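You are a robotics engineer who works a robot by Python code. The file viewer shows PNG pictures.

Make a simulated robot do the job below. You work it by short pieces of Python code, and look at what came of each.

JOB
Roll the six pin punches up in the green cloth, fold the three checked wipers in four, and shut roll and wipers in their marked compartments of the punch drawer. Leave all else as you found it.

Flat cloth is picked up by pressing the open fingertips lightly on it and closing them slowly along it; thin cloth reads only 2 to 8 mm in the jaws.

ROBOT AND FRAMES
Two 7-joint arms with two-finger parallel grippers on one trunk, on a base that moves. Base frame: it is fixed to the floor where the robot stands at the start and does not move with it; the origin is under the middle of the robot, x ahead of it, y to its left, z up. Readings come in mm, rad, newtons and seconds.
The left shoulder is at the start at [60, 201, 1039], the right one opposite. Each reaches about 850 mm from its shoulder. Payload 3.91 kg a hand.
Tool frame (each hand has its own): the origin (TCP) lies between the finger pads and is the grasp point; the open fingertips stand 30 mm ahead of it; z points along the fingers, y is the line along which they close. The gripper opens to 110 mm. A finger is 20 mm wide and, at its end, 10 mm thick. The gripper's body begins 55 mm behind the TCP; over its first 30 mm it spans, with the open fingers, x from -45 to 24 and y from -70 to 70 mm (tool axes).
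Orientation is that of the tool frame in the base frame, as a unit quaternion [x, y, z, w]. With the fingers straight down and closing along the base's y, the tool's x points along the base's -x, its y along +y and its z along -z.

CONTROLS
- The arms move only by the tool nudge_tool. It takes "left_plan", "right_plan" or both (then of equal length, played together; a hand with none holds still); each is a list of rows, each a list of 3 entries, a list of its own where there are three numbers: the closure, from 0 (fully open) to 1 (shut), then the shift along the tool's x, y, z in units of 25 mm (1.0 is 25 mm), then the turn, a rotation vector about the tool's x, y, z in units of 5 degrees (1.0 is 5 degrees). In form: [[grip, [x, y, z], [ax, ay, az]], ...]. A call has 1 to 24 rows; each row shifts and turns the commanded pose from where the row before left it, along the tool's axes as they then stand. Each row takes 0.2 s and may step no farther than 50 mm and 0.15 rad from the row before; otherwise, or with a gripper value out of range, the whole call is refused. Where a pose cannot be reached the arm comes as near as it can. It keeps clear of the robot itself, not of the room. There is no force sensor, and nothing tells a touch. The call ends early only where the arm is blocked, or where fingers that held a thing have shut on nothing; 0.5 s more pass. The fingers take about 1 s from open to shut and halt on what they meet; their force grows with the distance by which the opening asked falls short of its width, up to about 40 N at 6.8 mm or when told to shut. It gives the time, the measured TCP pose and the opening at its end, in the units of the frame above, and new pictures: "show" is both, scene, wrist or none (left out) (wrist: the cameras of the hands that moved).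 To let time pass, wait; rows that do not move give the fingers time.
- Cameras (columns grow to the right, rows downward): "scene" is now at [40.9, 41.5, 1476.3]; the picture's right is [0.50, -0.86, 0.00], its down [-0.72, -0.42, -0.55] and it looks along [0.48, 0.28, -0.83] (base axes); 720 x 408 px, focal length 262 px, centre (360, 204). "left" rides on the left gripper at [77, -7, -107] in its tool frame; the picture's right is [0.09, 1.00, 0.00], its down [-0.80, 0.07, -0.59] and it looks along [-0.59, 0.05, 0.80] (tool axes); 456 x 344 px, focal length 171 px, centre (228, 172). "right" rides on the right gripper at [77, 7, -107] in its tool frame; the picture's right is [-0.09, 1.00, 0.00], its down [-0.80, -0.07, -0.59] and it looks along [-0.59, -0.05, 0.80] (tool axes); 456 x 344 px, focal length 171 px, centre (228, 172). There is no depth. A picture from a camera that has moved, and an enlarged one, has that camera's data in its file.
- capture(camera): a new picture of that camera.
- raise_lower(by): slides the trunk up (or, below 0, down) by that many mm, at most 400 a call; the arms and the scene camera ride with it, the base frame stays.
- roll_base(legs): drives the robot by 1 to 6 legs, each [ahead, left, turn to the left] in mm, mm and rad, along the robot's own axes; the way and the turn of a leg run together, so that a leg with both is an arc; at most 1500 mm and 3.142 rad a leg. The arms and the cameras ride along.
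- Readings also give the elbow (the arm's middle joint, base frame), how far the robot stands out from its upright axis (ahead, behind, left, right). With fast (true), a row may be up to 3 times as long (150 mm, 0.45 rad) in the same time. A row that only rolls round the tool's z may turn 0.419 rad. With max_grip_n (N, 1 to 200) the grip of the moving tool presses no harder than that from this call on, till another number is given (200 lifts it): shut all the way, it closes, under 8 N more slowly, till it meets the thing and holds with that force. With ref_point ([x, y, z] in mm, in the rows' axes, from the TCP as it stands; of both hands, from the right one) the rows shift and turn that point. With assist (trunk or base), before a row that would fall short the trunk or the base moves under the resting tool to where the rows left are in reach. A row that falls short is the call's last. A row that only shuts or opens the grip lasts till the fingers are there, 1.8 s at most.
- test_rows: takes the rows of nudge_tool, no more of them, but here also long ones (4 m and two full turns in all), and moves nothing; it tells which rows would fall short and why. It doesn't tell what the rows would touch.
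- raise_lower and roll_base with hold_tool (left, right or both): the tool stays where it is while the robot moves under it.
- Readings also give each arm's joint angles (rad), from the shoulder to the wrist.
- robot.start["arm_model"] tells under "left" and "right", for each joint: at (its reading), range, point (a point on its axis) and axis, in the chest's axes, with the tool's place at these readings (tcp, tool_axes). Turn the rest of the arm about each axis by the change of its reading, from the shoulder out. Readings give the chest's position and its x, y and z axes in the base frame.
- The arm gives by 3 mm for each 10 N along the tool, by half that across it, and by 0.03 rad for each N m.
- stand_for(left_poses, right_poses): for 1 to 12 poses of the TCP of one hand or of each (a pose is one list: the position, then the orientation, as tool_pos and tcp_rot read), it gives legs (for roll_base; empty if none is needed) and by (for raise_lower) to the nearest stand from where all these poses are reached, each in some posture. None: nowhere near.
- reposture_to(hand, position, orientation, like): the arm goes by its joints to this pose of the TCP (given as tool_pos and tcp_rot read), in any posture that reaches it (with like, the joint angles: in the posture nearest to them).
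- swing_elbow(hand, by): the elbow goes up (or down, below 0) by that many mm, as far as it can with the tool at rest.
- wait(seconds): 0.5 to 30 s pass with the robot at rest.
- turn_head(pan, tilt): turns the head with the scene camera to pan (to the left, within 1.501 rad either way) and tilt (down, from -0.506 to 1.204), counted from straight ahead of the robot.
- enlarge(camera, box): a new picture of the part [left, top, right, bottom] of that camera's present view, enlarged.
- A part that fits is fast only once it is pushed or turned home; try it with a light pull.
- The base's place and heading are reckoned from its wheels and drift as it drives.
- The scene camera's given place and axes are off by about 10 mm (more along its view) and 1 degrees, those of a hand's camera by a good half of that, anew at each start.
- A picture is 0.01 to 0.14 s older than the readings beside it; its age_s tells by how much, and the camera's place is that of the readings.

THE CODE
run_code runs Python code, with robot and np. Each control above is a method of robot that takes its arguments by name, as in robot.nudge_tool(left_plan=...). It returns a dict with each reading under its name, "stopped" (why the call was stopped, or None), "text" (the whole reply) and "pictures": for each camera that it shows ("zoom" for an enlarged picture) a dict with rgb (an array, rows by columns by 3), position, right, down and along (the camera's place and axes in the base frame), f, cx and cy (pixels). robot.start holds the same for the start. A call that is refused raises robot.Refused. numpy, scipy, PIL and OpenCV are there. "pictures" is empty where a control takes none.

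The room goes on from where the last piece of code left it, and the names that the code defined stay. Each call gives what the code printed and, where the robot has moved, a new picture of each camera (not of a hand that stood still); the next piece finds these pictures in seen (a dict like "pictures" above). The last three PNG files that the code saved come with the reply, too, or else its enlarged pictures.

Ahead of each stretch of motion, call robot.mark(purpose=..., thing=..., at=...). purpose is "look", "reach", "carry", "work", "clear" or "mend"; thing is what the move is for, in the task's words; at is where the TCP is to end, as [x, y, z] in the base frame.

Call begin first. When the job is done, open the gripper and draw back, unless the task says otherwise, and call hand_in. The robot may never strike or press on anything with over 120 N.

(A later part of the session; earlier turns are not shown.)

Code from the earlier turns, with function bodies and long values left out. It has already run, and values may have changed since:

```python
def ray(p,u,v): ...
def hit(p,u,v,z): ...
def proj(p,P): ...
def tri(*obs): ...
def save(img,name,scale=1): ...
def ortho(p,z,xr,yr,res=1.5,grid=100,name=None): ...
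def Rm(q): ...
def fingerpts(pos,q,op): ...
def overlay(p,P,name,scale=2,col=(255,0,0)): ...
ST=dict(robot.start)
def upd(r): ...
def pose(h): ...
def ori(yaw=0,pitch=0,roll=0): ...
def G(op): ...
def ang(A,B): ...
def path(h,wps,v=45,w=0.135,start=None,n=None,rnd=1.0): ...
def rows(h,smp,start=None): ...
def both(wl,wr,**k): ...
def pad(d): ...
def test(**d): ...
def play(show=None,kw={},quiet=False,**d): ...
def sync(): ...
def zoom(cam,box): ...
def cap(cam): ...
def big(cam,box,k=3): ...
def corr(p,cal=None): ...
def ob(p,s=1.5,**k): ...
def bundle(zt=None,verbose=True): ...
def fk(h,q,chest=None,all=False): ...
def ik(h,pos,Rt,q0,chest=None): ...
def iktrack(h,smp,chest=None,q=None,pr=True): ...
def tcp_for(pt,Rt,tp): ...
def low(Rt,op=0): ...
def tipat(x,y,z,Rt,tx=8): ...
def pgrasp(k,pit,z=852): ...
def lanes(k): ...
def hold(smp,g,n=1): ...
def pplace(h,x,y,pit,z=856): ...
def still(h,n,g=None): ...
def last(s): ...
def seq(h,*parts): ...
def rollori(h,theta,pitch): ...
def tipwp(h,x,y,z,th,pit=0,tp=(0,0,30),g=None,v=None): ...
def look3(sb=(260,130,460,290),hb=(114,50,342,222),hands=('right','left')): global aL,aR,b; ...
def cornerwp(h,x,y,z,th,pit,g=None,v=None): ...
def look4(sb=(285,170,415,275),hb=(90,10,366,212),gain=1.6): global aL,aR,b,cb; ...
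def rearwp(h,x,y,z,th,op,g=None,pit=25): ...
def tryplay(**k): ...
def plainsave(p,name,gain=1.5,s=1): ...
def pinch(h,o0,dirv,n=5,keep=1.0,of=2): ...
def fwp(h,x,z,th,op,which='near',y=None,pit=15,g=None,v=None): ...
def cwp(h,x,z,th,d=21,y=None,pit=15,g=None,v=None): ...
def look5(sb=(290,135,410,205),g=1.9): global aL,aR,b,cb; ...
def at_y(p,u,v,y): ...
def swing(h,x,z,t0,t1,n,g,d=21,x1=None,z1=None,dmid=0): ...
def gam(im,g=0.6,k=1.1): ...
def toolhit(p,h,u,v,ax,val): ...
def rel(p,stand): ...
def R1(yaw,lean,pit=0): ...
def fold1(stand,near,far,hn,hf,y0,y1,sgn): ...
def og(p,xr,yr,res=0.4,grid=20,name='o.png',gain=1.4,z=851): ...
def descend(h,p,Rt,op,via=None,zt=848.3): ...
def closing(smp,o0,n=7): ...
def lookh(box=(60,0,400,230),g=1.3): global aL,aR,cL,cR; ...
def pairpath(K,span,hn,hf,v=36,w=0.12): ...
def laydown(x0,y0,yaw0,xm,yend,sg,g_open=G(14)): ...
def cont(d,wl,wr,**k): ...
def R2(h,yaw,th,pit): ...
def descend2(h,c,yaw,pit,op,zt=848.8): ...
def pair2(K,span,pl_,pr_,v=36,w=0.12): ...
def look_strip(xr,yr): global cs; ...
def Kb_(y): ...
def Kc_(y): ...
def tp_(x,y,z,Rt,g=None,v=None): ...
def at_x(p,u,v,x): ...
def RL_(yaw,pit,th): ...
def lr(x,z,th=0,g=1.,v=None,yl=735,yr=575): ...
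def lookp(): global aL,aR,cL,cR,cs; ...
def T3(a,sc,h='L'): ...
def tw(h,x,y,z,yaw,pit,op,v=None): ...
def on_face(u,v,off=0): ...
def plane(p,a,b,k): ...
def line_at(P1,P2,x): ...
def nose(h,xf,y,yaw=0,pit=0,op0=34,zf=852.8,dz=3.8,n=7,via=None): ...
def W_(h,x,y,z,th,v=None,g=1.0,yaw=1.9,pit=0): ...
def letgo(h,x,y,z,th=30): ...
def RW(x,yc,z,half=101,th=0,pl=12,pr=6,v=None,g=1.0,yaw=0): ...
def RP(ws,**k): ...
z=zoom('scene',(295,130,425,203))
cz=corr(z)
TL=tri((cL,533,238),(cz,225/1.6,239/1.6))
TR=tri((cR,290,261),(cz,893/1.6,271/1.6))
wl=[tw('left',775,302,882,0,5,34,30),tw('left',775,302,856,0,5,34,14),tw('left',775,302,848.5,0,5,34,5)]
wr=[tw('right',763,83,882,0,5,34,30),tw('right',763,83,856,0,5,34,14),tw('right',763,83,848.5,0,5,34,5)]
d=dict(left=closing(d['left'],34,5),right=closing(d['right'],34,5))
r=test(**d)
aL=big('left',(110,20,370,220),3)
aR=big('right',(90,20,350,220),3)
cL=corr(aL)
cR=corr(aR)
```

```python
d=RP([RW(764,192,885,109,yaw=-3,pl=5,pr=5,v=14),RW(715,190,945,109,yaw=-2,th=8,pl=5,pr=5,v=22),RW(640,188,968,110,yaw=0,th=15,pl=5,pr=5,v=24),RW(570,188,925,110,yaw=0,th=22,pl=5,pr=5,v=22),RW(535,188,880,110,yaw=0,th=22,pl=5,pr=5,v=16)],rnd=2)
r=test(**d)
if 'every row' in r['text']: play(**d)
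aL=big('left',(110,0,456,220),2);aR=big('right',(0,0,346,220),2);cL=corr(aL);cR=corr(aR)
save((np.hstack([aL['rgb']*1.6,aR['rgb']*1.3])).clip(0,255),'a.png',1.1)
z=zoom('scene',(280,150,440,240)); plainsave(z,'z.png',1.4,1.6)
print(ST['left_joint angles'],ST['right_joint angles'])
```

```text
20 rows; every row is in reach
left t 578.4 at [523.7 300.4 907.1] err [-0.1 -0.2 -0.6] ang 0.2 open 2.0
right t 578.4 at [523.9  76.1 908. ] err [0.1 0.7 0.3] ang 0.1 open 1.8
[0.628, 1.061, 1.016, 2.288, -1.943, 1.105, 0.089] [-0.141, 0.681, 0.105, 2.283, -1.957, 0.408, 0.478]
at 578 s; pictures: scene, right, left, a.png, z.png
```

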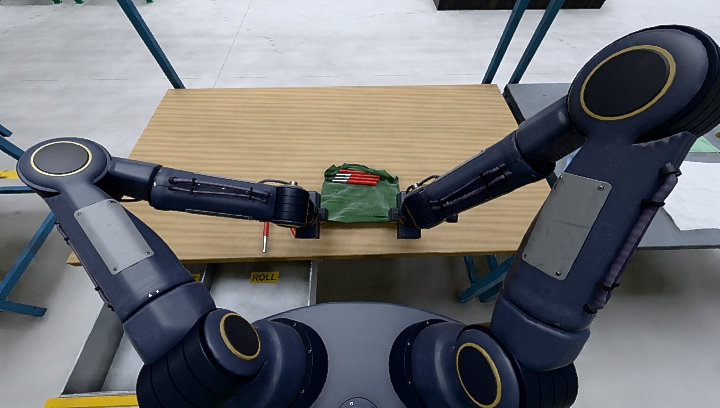

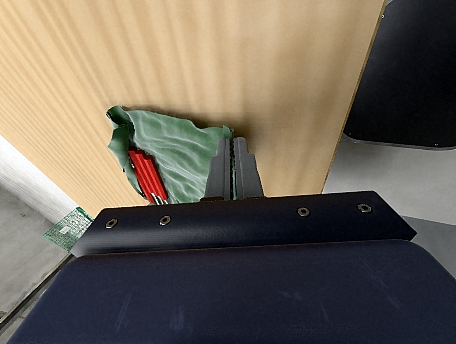

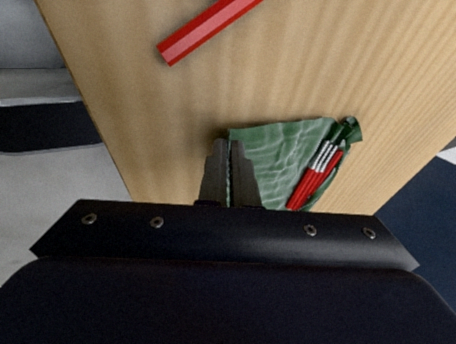

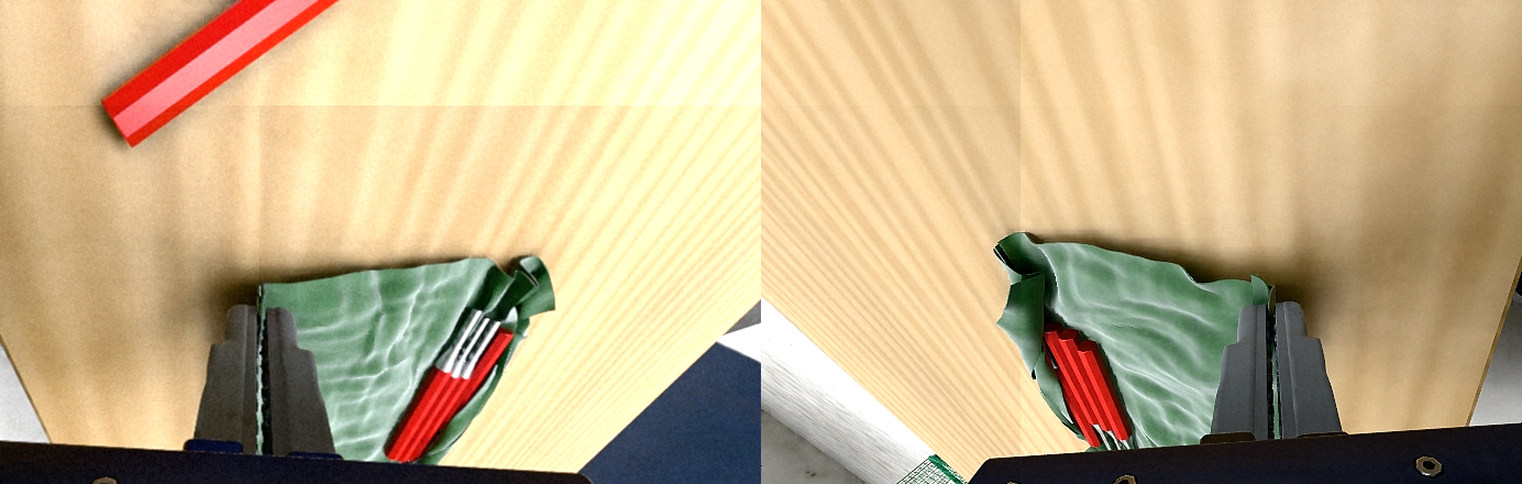

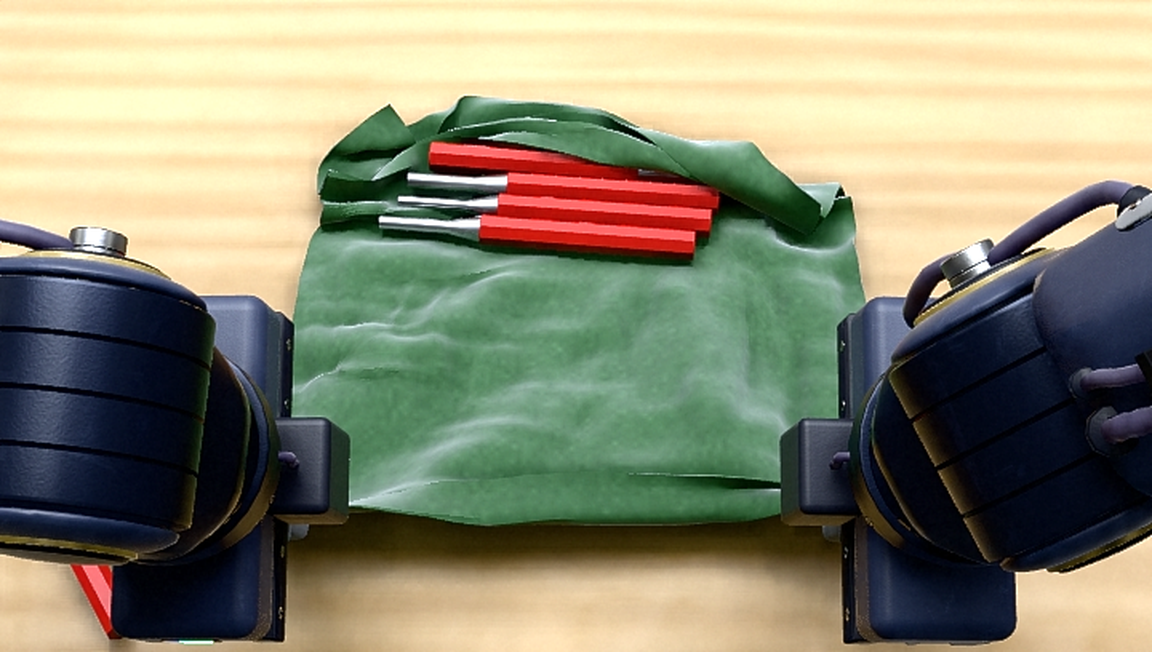

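```python
d=RP([RW(520,188,862,110,th=22,pl=5,pr=5,v=9)])
d=cont(d,[(None,None,G(26))],[(None,None,G(26))]);d={h:hold(d[h],G(26),1) for h in d}
d=cont(d,*[[w] for w in RW(498,188,880,110,th=20,pl=5,pr=5,g=G(26),v=10)])
d=cont(d,[tp_(505,340,930,R2('left',-15,8,3),G(36),25)],[tp_(540,40,935,R2('right',0,8,10),G(34),25)])
r=test(**d)
if 'every row' in r['text']: play(**d)
sb=big('scene',(250,150,420,260),5);cs=corr(sb);plainsave(sb,'s.png',1.3,1.3)
og(cs,(440,800),(40,480),res=0.4,name='o.png',gain=1.4,z=857);
aL=big('left',(100,0,456,230),2);cL=corr(aL);plainsave(aL,'l.png',1.3,1.5)
```

```text
16 rows; every row is in reach
left t 582.7 at [501.3 342.3 959.6] err [-0.1 -0.3 -0.1] ang 0.2 open 37.0
right t 582.7 at [535.3  35.6 964.4] err [-0.6  0.8  0.1] ang 0.2 open 33.8
at 583 s; pictures: scene, right, left, s.png, o.png, l.png
```

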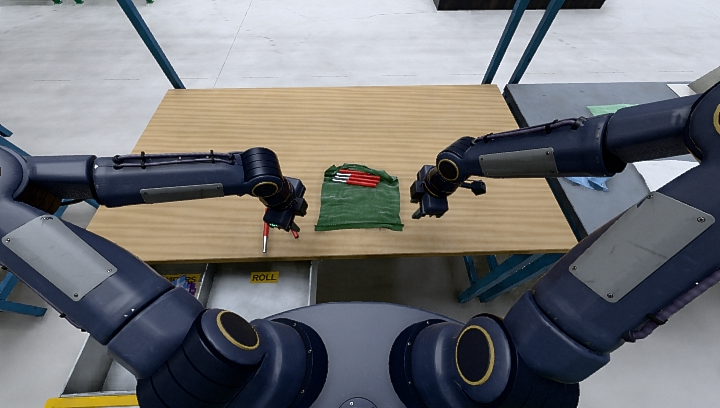

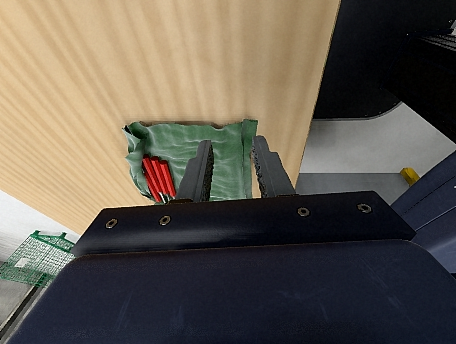

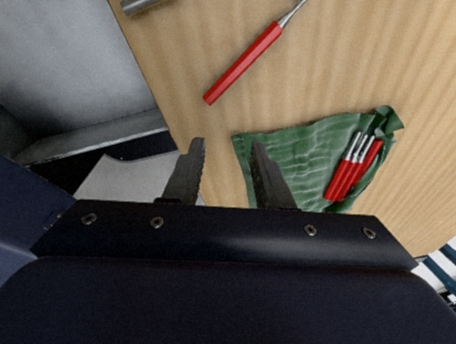

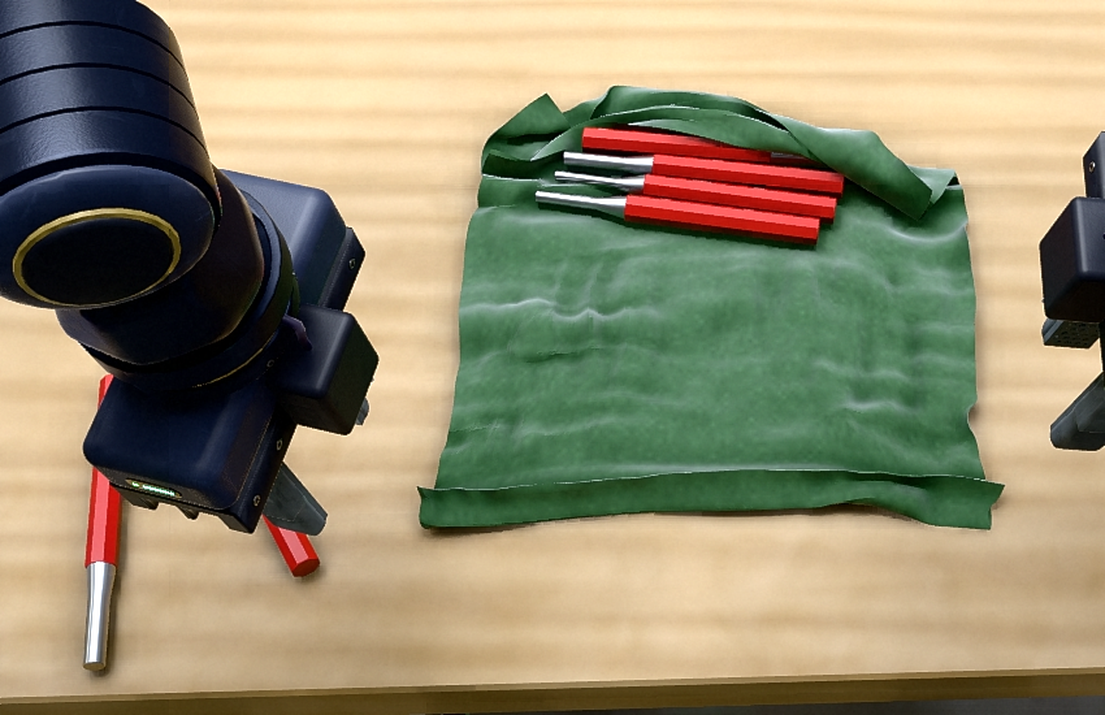

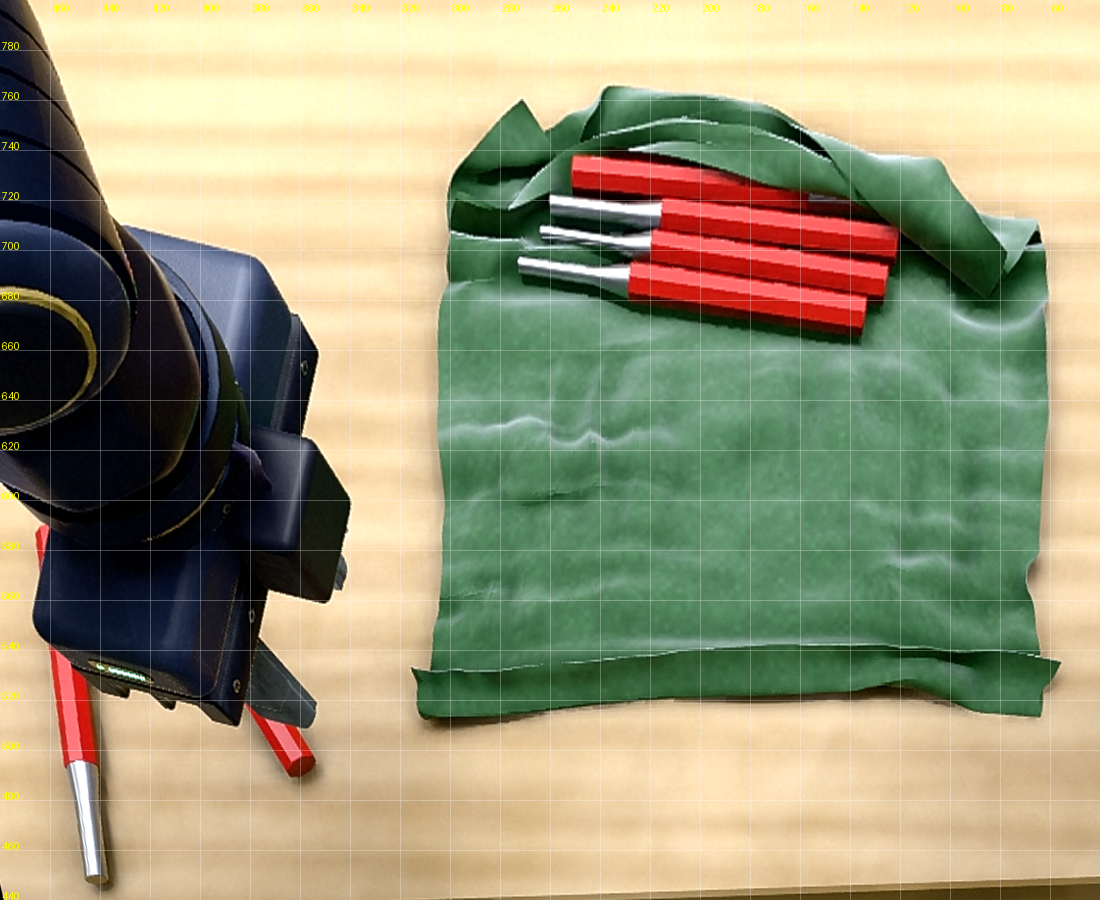

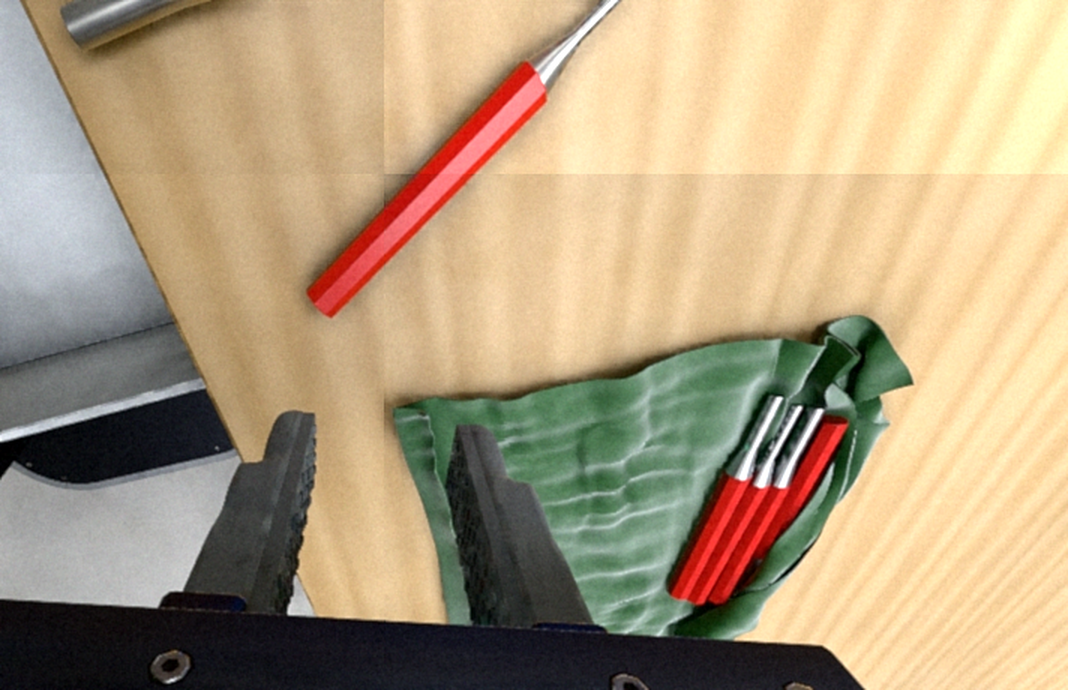

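```python
A0=hit(cL,320/1.5,305/1.5,856);A1=hit(cL,537/1.5,78/1.5,856);print(A0,A1,np.linalg.norm(A1-A0))
print('scene',hit(cs,305/1.3,568/1.3,856),'B tip',hit(cL,72/1.5,27/1.5,856),hit(cs,95/1.3,664/1.3,856),hit(cs,100/1.3,562/1.3,856))
ua=(A1-A0)/np.linalg.norm(A1-A0);ya=np.degrees(np.arctan2(ua[1],ua[0]))-90;ca_=A0+ua*50;print(ya,ca_)
rowp=[[hit(cs,a[0]/1.3,a[1]/1.3,857),hit(cs,b[0]/1.3,b[1]/1.3,857)] for a,b in[((818,231),(626,208)),((835,207),(644,186)),((843,183),(653,167)),((771,157),(583,138))]];print(np.array(rowp))
robot.mark(purpose='mend',thing='pin punch (loose)',at=[ca_[0],ca_[1],882])
d=path('left',[tw('left',ca_[0],ca_[1],890,ya,0,32,30),tw('left',ca_[0],ca_[1],862,ya,0,32,16),tw('left',ca_[0],ca_[1],852,ya,0,32,7)])
r=test(left=hold(d,1.0,1))
if 'every row' in r['text']:
    play(left=d)
    l=zoom('left',(140,60,320,196));plainsave(l,'l.png',1.3,1.5)
    play(left=still('left',1,1.0))
```

```text
[495.9 359.8 856. ] [576.8 410.1 856. ] 95.20790578538374
scene [493.9 360.3 856. ] B tip [450.4 443.  856. ] [449.8 441.8 856. ] [496.3 448.8 856. ]
-58.11855064359615 [538.4 386.2 856. ]
[[[674.  134.5 857. ]
  [687.3 228.2 857. ]]

 [[688.6 125.7 857. ]
  [700.9 219.8 857. ]]

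 [[703.5 121.2 857. ]
  [712.9 215.6 857. ]]

 [[719.7 156.7 857. ]
  [731.2 251.3 857. ]]]
11 rows; every row is in reach
left t 585.1 at [538.5 386.5 881.6] err [ 0.1  0.3 -0.4] ang 0.2 open 31.0
left t 586.0 at [538.4 385.7 881.9] err [ 0.  -0.5 -0.1] ang 0.2 open 11.8
at 586 s; pictures: scene, left, l.png
```

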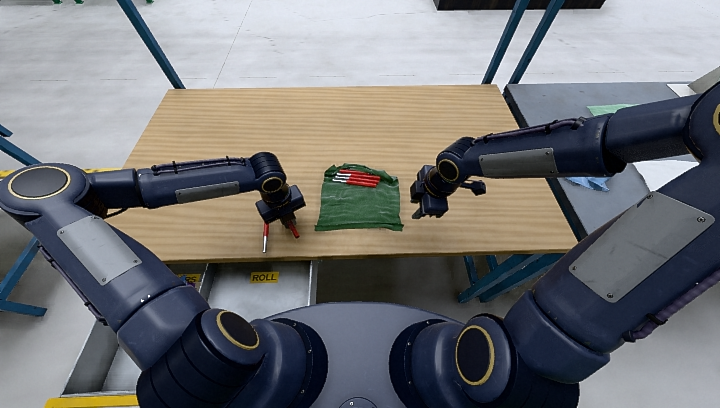

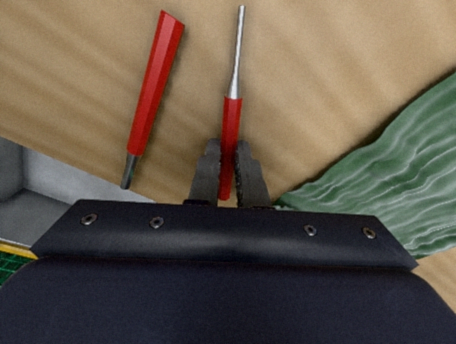

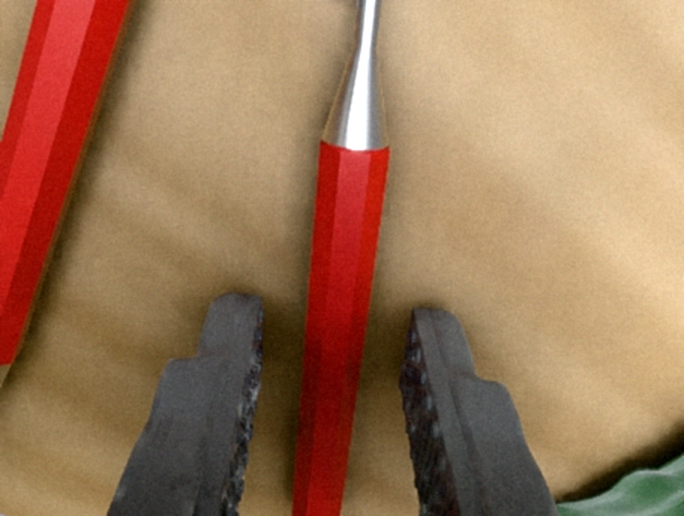

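```python
robot.mark(purpose='mend',thing='pin punch (onto the green cloth)',at=[701.5,172,894])
d=path('left',[tw('left',545,380,885,ya,0,12,20)[:2]+(1.0,20),tw('left',640,260,915,-25,0,12)[:2]+(1.0,40),tw('left',701.5,172,900,-7.3,0,12)[:2]+(1.0,30),tw('left',701.5,172,880,-7.3,0,12)[:2]+(1.0,12)])
r=test(left=d)
if 'every row' in r['text']: play(left=d)
aL=big('left',(130,0,340,210),4);cL=corr(aL);plainsave(aL,'l.png',1.4,1.2)
og(cL,(650,790),(140,330),res=0.2,name='o.png',gain=1.5,z=860);
```

```text
13 rows; every row is in reach
left t 589.7 at [701.  171.5 909.5] err [-0.5 -0.5 -0.5] ang 0.5 open 11.8
at 590 s; pictures: scene, left, l.png, o.png
```

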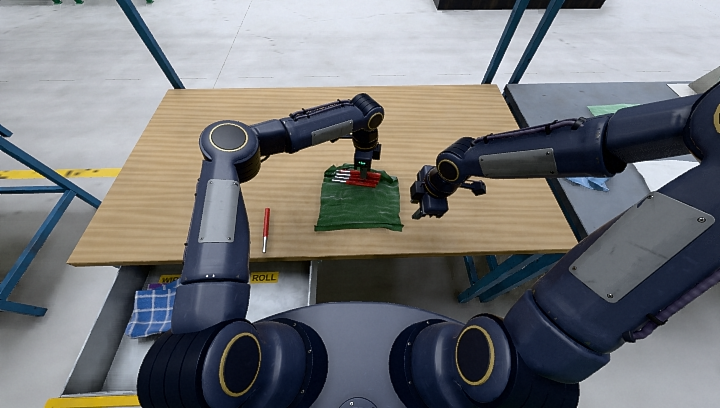

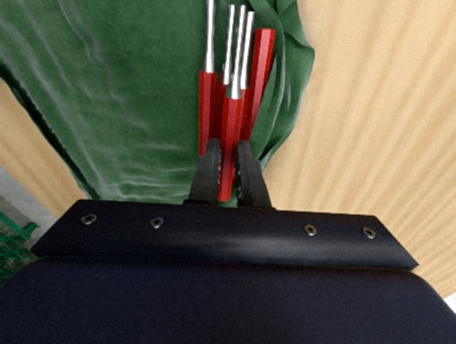

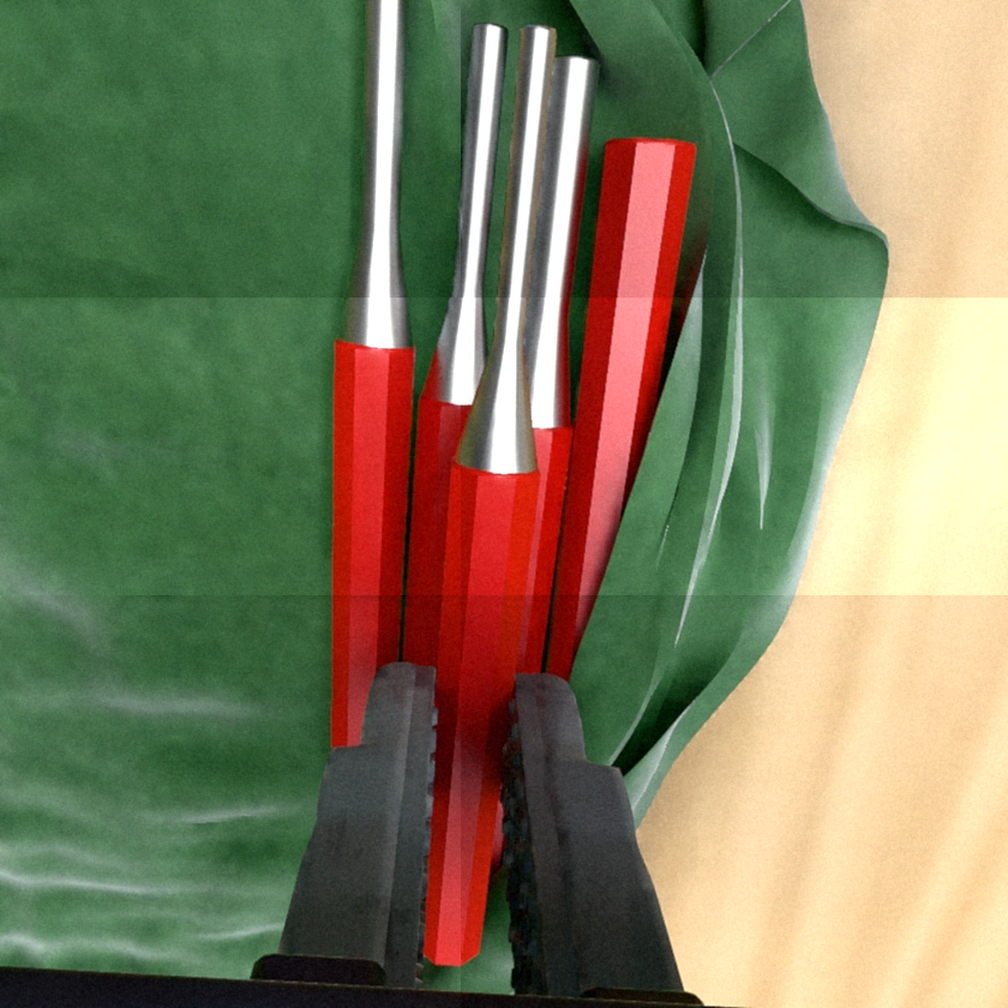

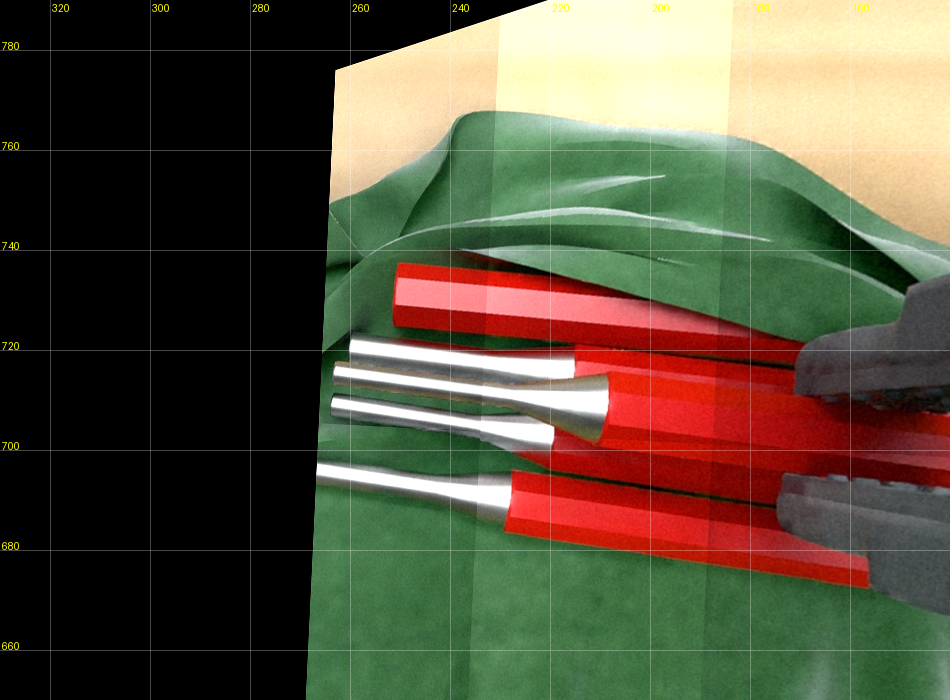

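```python
d=path('left',[tw('left',702.8,172,864.2,-7.3,0,12)[:2]+(1.0,6)])
d=hold(d,G(18),2)
B0=np.array([496.3,448.8,856]);B1=np.array([590,462.5,856]);ub=(B1-B0)/np.linalg.norm(B1-B0);yb=np.degrees(np.arctan2(ub[1],ub[0]))-90;cb_=B0+ub*34
d+=path('left',[tw('left',702.8,172,900,-7.3,0,18,14),tw('left',640,310,920,-40,0,30,45),tw('left',cb_[0],cb_[1],895,yb,0,30,35)],start=d[-1])
r=test(left=d)
if 'every row' in r['text']: play(left=d)
aL=big('left',(130,0,340,210),2);cL=corr(aL);plainsave(aL,'l.png',1.2,2)
z=zoom('scene',(310,150,410,207)); plainsave(z,'z.png',1.3,1.6)
print(proj(cL,[B0,B1])*2,yb)
```

```text
20 rows; every row is in reach
left t 595.0 at [529.9 454.1 925.1] err [-0.   0.4  0.1] ang 0.2 open 29.8
[[377.5 643.2]
 [412.3 259.1]] -81.68165054105346
at 595 s; pictures: scene, left, l.png, z.png
```

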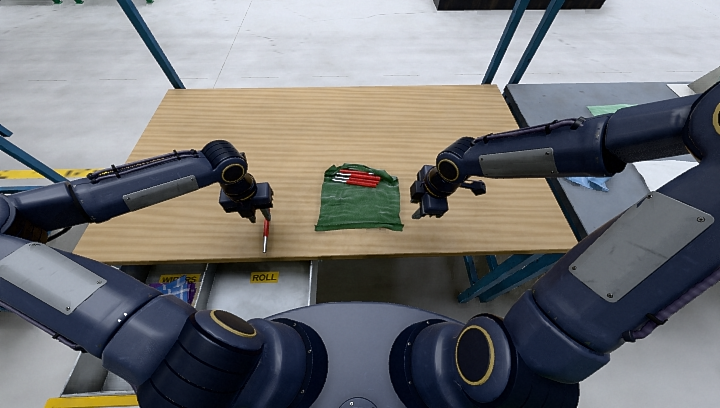

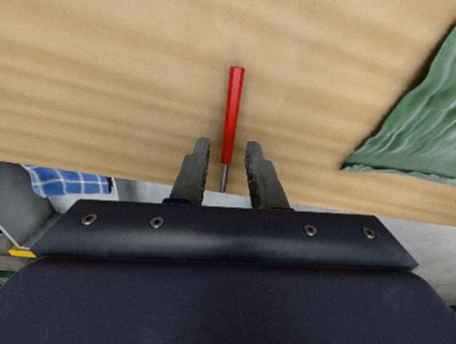

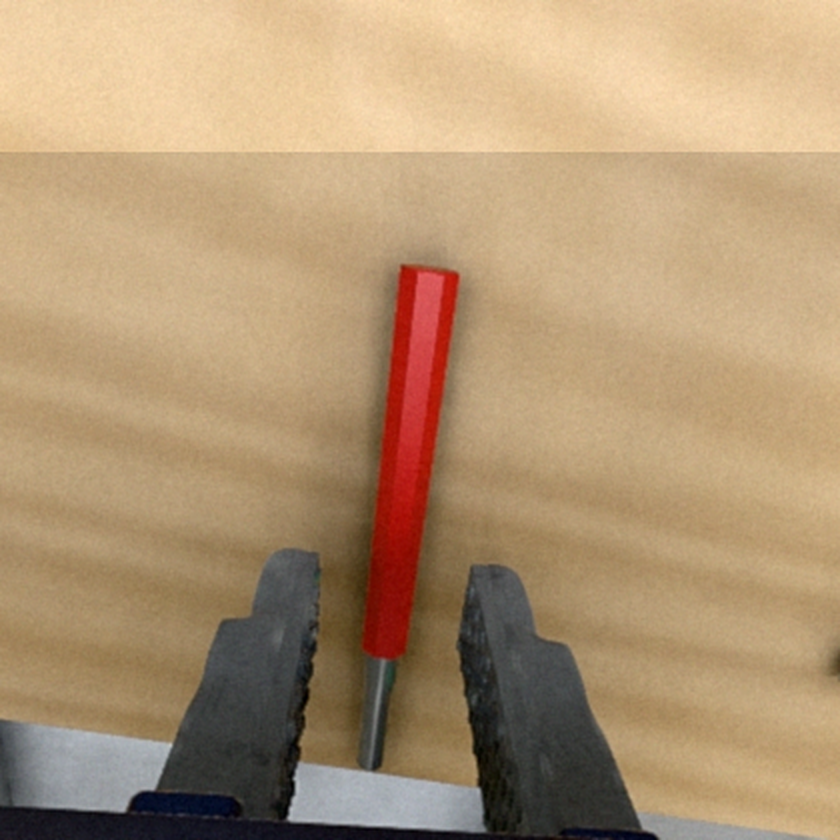

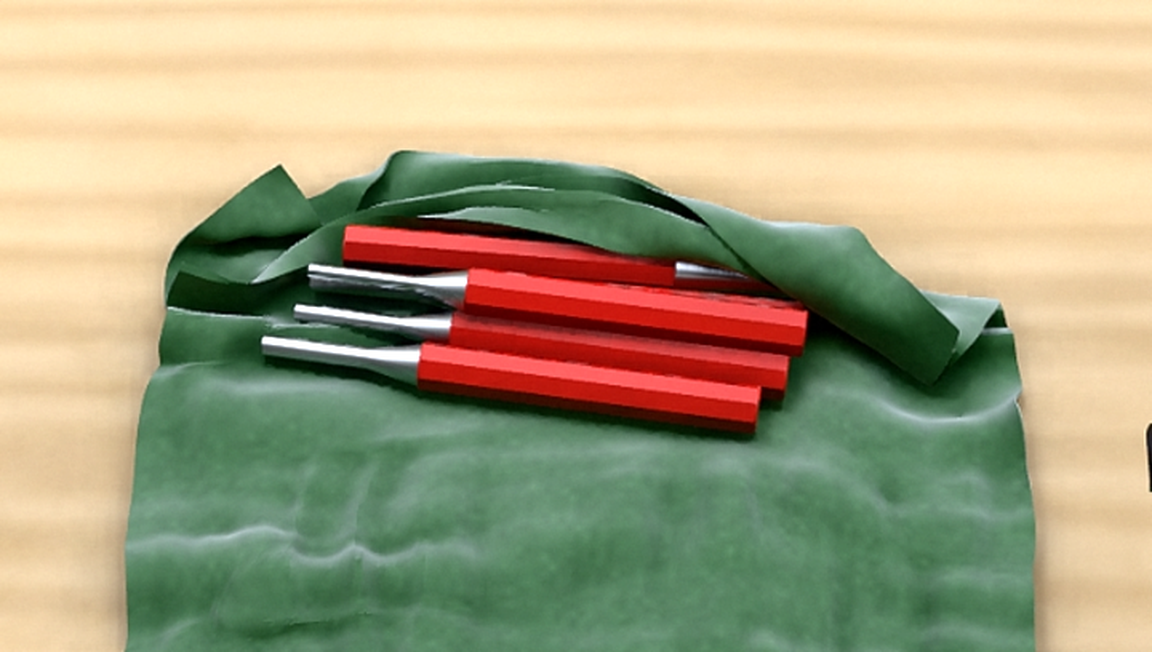

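```python
B0=hit(cL,384/2,655/2,856);B1=hit(cL,429/2,269/2,856);ub=(B1-B0)/np.linalg.norm(B1-B0);yb=np.degrees(np.arctan2(ub[1],ub[0]))-90;cb_=B0+ub*34;print(B0,B1,yb)
robot.mark(purpose='mend',thing='pin punch (loose)',at=[cb_[0],cb_[1],882])
d=hold(path('left',[tw('left',cb_[0],cb_[1],862,yb,0,30,18),tw('left',cb_[0],cb_[1],852,yb,0,30,7)]),1.0,1)
play(left=d)
assert 10<ST['left_opening']<14
Rb=R2('left',-7.6,25,0)
def PB(z,g=1.0,v=None,x=688.5,y=182): return (tcp_for((x,y,z),Rb,(0,0,26)),Rb,g)+((v,) if v else ())
robot.mark(purpose='mend',thing='pin punch (onto the green cloth)',at=PB(873)[0].tolist())
d=path('left',[tw('left',535,448,885,yb,0,12,20)[:2]+(1.0,20),tp_(620,300,918,R2('left',-35,12,0),1.0,45),PB(905,1.0,32),PB(884,1.0,12)])
r=test(left=d)
if 'every row' in r['text']: play(left=d)
aL=big('left',(130,0,340,210),4);cL=corr(aL);plainsave(aL,'l.png',1.4,1.2)
z=zoom('scene',(310,150,410,207)); plainsave(z,'z.png',1.3,1.6)
print(proj(cL,[[688.5,182,863],[693.5,220,863],[708,210,873]])*1.2)
```

```text
[492.8 446.1 856. ] [589.1 458.7 856. ] -82.56339775127073
left t 597.1 at [526.5 451.  881.8] err [ 0.   0.5 -0.2] ang 0.3 open 11.8
16 rows; every row is in reach
left t 601.3 at [677.7 183.2 907.5] err [ 0.1 -0.3 -0.1] ang 0.4 open 11.8
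[[418.8 681.6]
 [428.9 469.1]
 [535.3 532.4]]
at 601 s; pictures: scene, left, l.png, z.png
```

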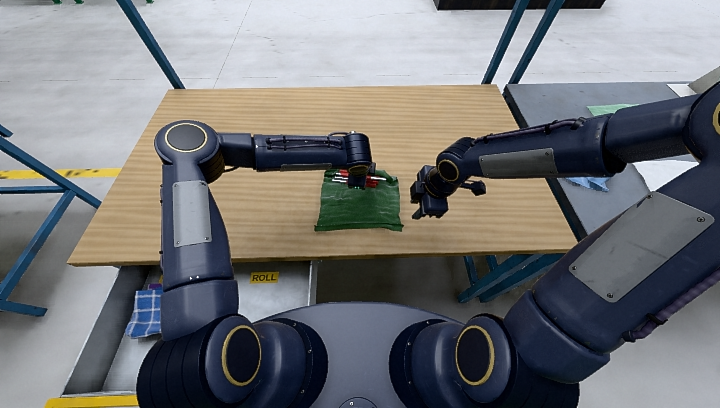

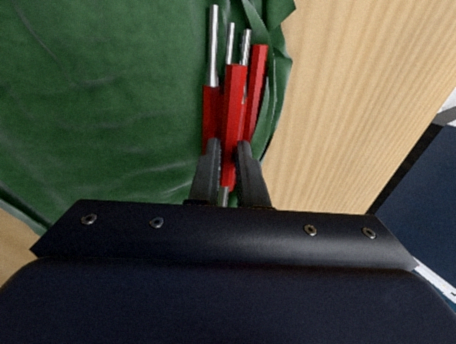

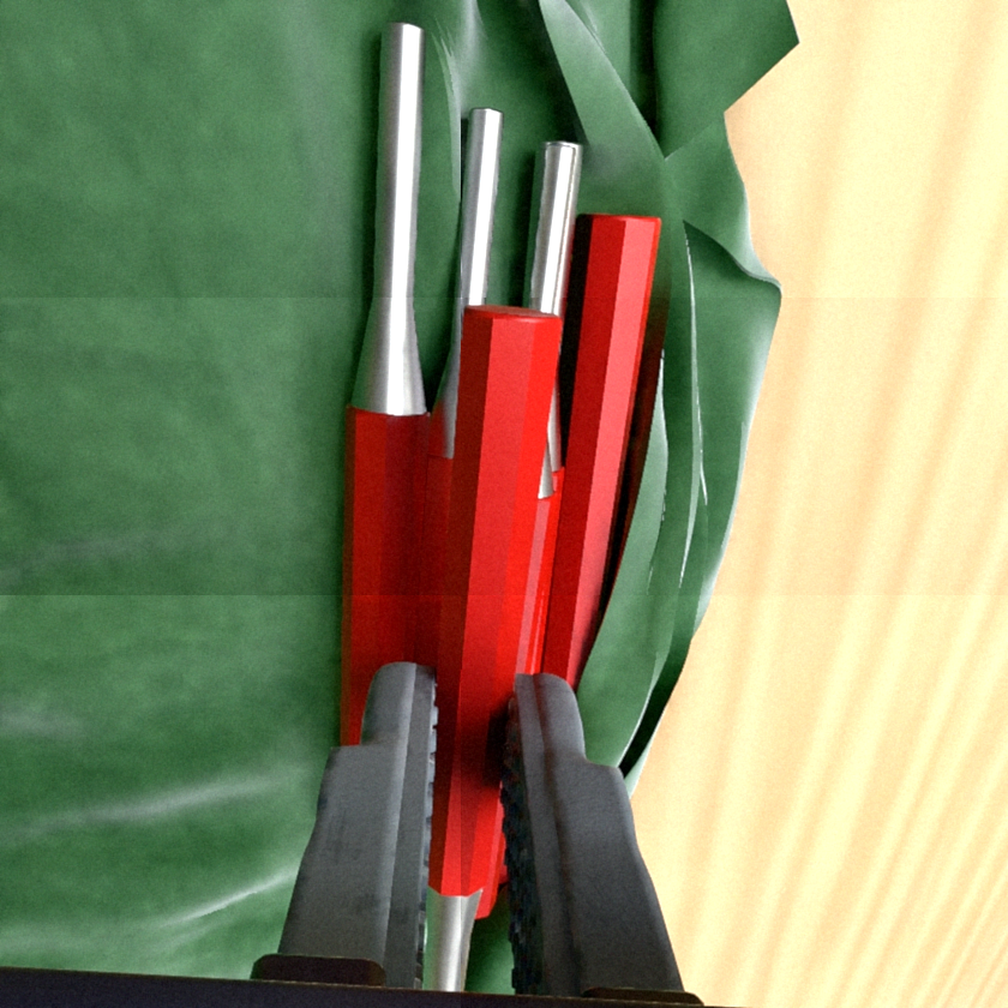

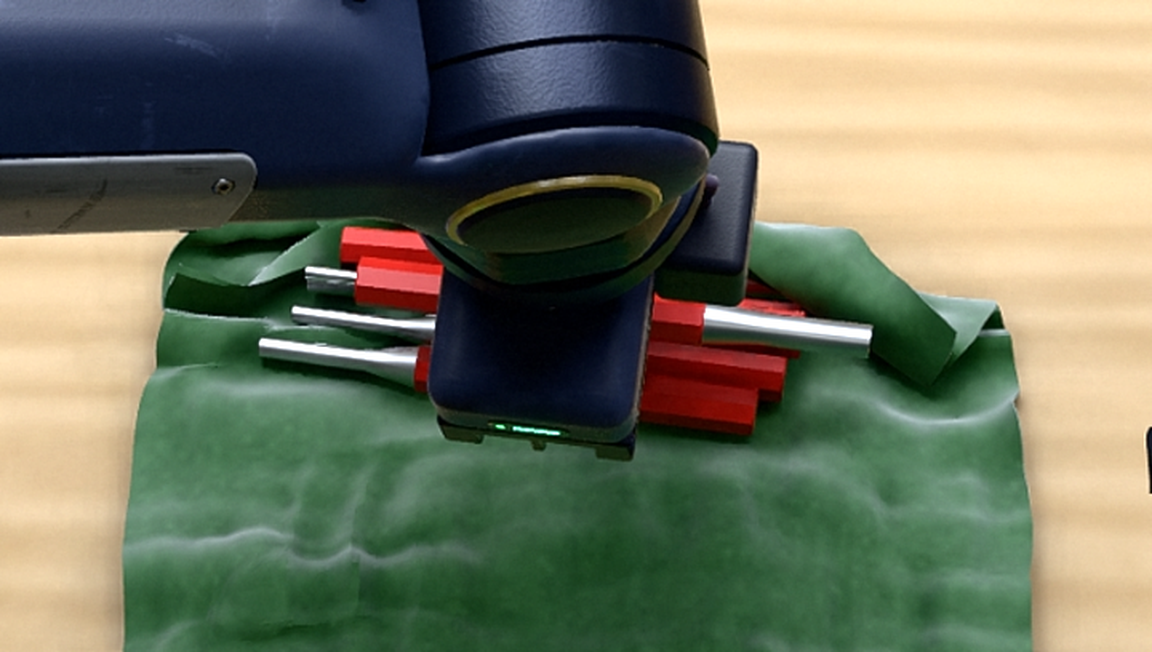

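```python
d=path('left',[PB(873,1.0,5)])
d=hold(d,G(17),3)
p,Rt,_=d[-1]
d+=path('left',[(p-Rt[:,2]*14+[0,0,6],Rt,G(17),8)],start=d[-1])
play(left=d)
robot.mark(purpose='reach',thing='green cloth (far flap corners)',at=[745,290,935])
d=both([tp_(690,200,915,R2('left',-5,15,0),G(24),25),tp_(738,298,910,R2('left',0,0,8),G(40),35)],[tp_(620,50,930,R2('right',0,4,10),G(40),35),tp_(705,62,910,R2('right',0,0,8),G(40),35)])
r=test(**d)
if 'every row' in r['text']: play(**d)
aL=big('left',(130,40,340,210),4);aR=big('right',(130,40,340,210),4);cL=corr(aL);cR=corr(aR)
plainsave(aL,'l.png',1.6,1.3);plainsave(aR,'r.png',1.4,1.3)
z=zoom('scene',(310,150,410,207)); plainsave(z,'z.png',1.4,1.6)
```

```text
left t 604.0 at [672.4 184.6 915. ] err [ 0.7  0.4 -0.3] ang 0.4 open 16.8
6 rows; every row is in reach
left t 606.3 at [738.1 301.7 939.8] err [ 0.1 -0.5  0.1] ang 0.2 open 39.8
right t 606.3 at [704.1  58.  939.6] err [-0.9  0.2 -0.1] ang 0.4 open 39.8
at 606 s; pictures: scene, right, left, l.png, r.png, z.png
```

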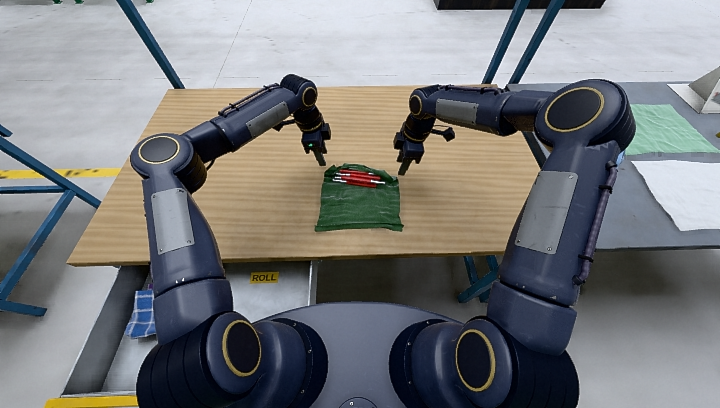

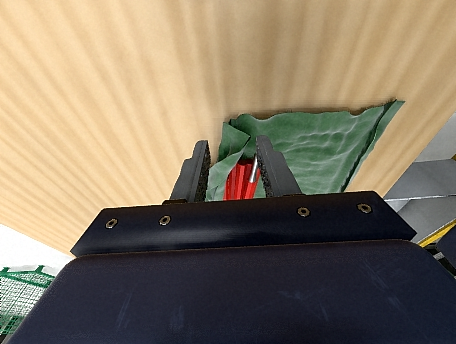

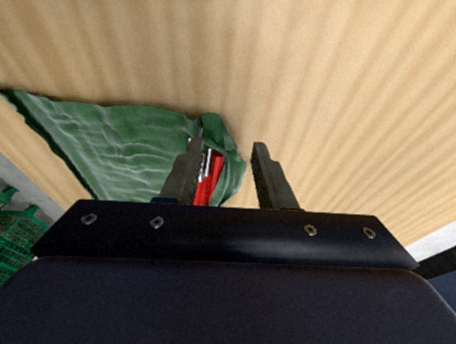

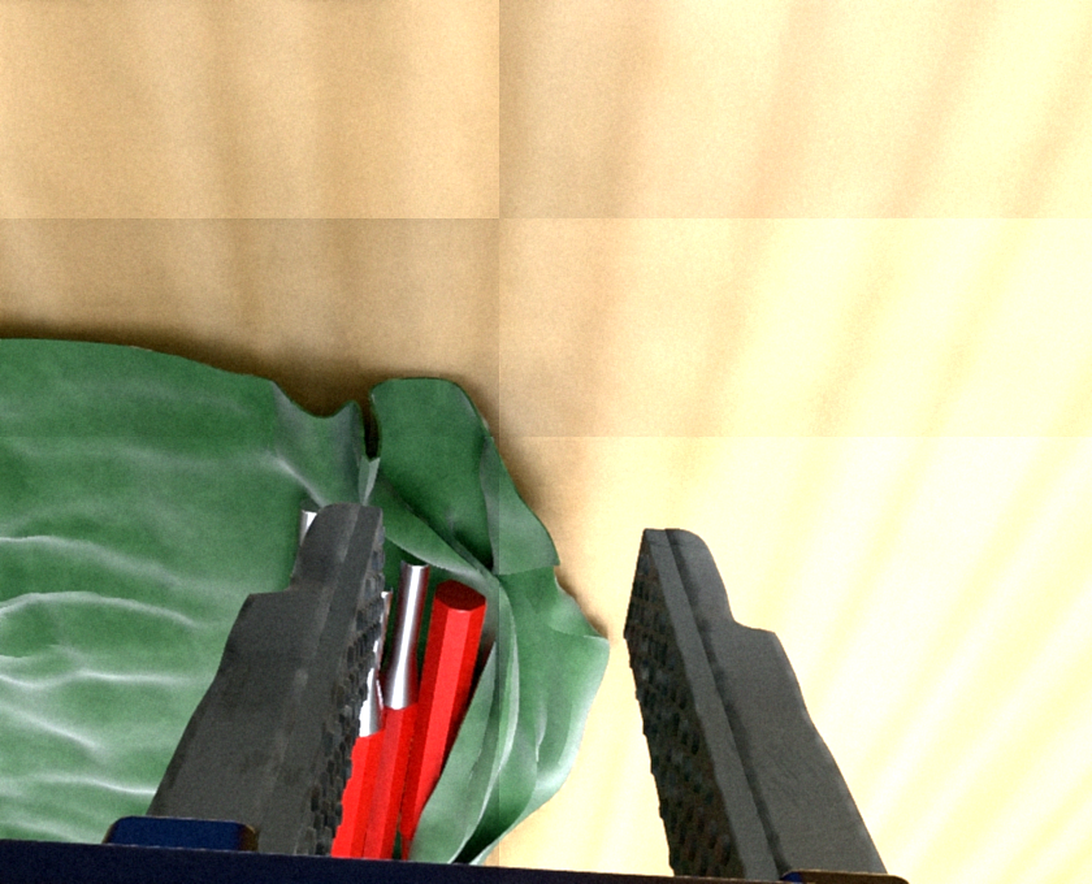

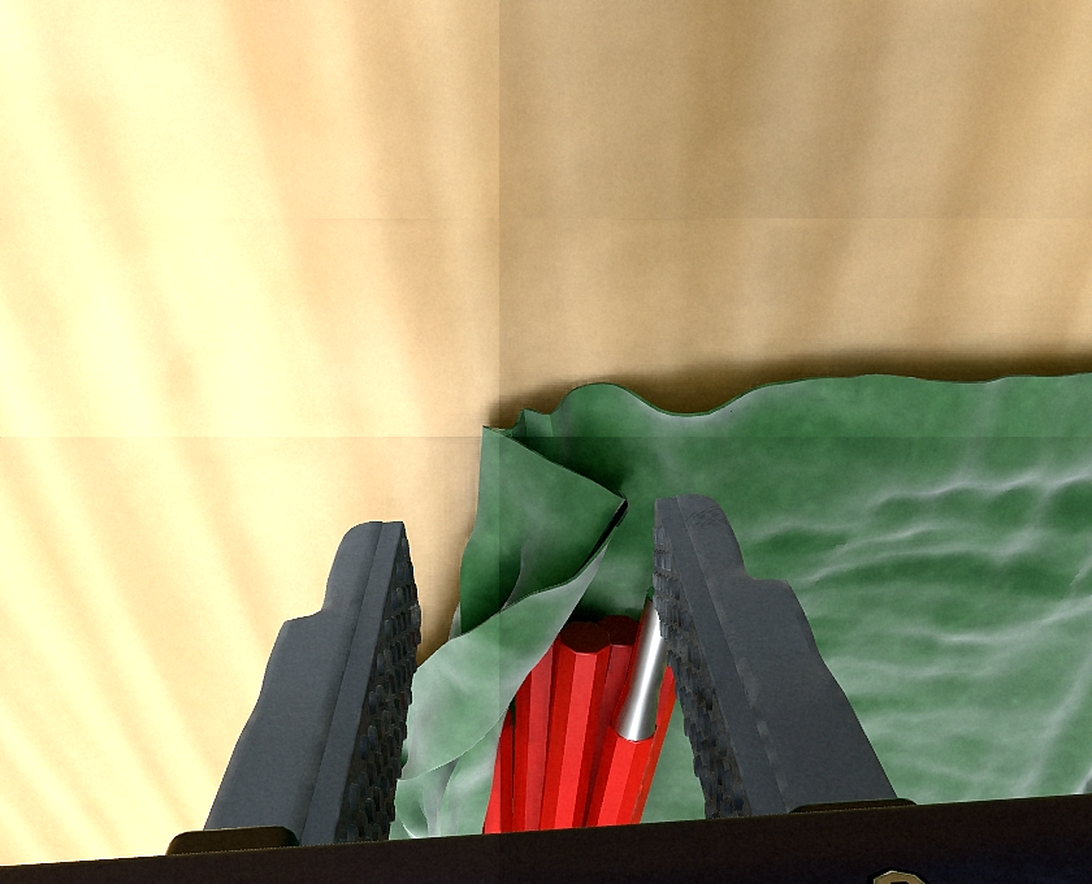

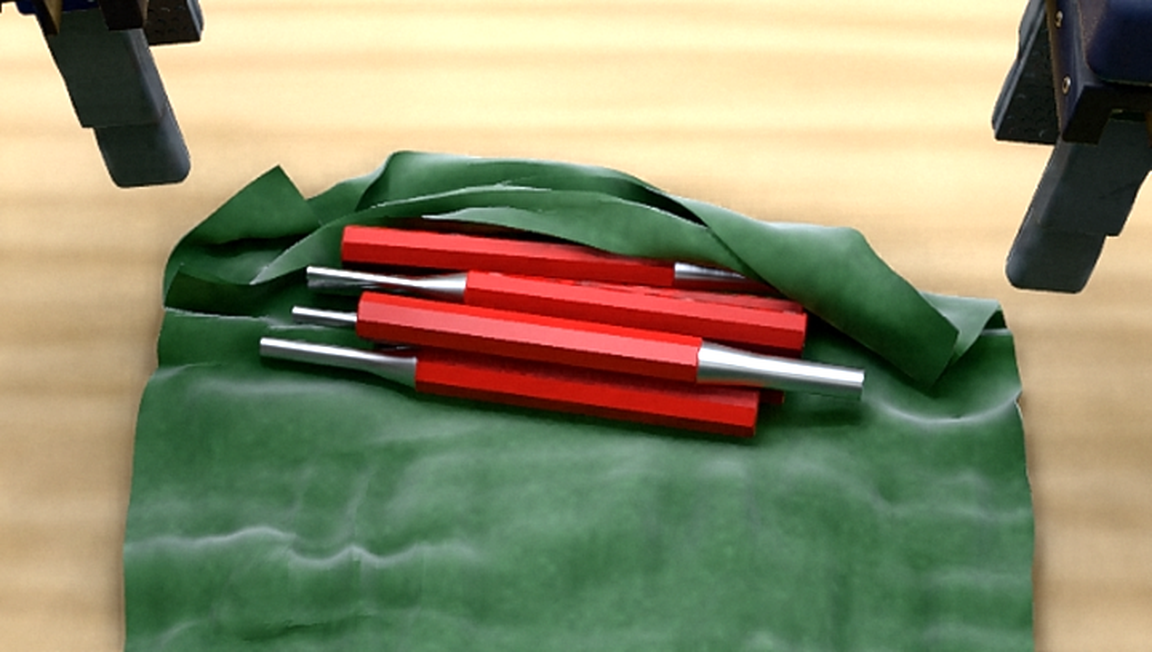

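```python
cz=corr(z)
def T2(c,a,b,k=1.3,kz=1.6): 
    X,e=tri((c,a[0]/k,a[1]/k),(cz,b[0]/kz,b[1]/kz));return np.round(X,1).tolist(),e
print('L corner',T2(cL,(557,565),(278,166)),'L2',T2(cL,(494,570),(318,225)),'L3',T2(cL,(462,385),(175,245)),'L4',T2(cL,(372,390),(166,305)),'L5',T2(cL,(608,640),(400,152)),'L6',T2(cL,(378,460),(178,272)))
print('R fold',T2(cR,(625,498),(958,330)),'R back',T2(cR,(485,428),(1000,300)),'R low',T2(cR,(625,515),(935,385)),'R top',T2(cR,(415,668),(860,228)))
zl=zoom('left',(188,100,264,157));plainsave(zl,'l.png',1.7,2.2)
zr=zoom('right',(195,108,271,165));plainsave(zr,'r.png',1.5,2.2)
zs=big('scene',(318,158,404,190),6);save(gam(zs['rgb'],0.6) if False else (255*(zs['rgb']/255.)**0.6),'z.png',2.6)
```

```text
L corner ([751.7, 269.8, 867.7], [0.6, 0.6]) L2 ([738.6, 258.7, 856.8], [0.2, 0.2]) L3 ([730.2, 301.0, 855.2], [2.2, 2.2]) L4 ([710.6, 300.4, 855.0], [0.2, 0.2]) L5 ([769.7, 236.3, 853.0], [0.4, 0.4]) L6 ([712.4, 294.4, 869.4], [1.8, 1.8])
R fold ([687.6, 78.7, 872.7], [2.1, 2.1]) R back ([714.1, 65.5, 856.4], [1.3, 1.3]) R low ([683.2, 87.2, 859.6], [3.0, 3.0]) R top ([730.4, 108.6, 878.0], [8.1, 8.1])
at 606 s; pictures: l.png, r.png, z.png
```

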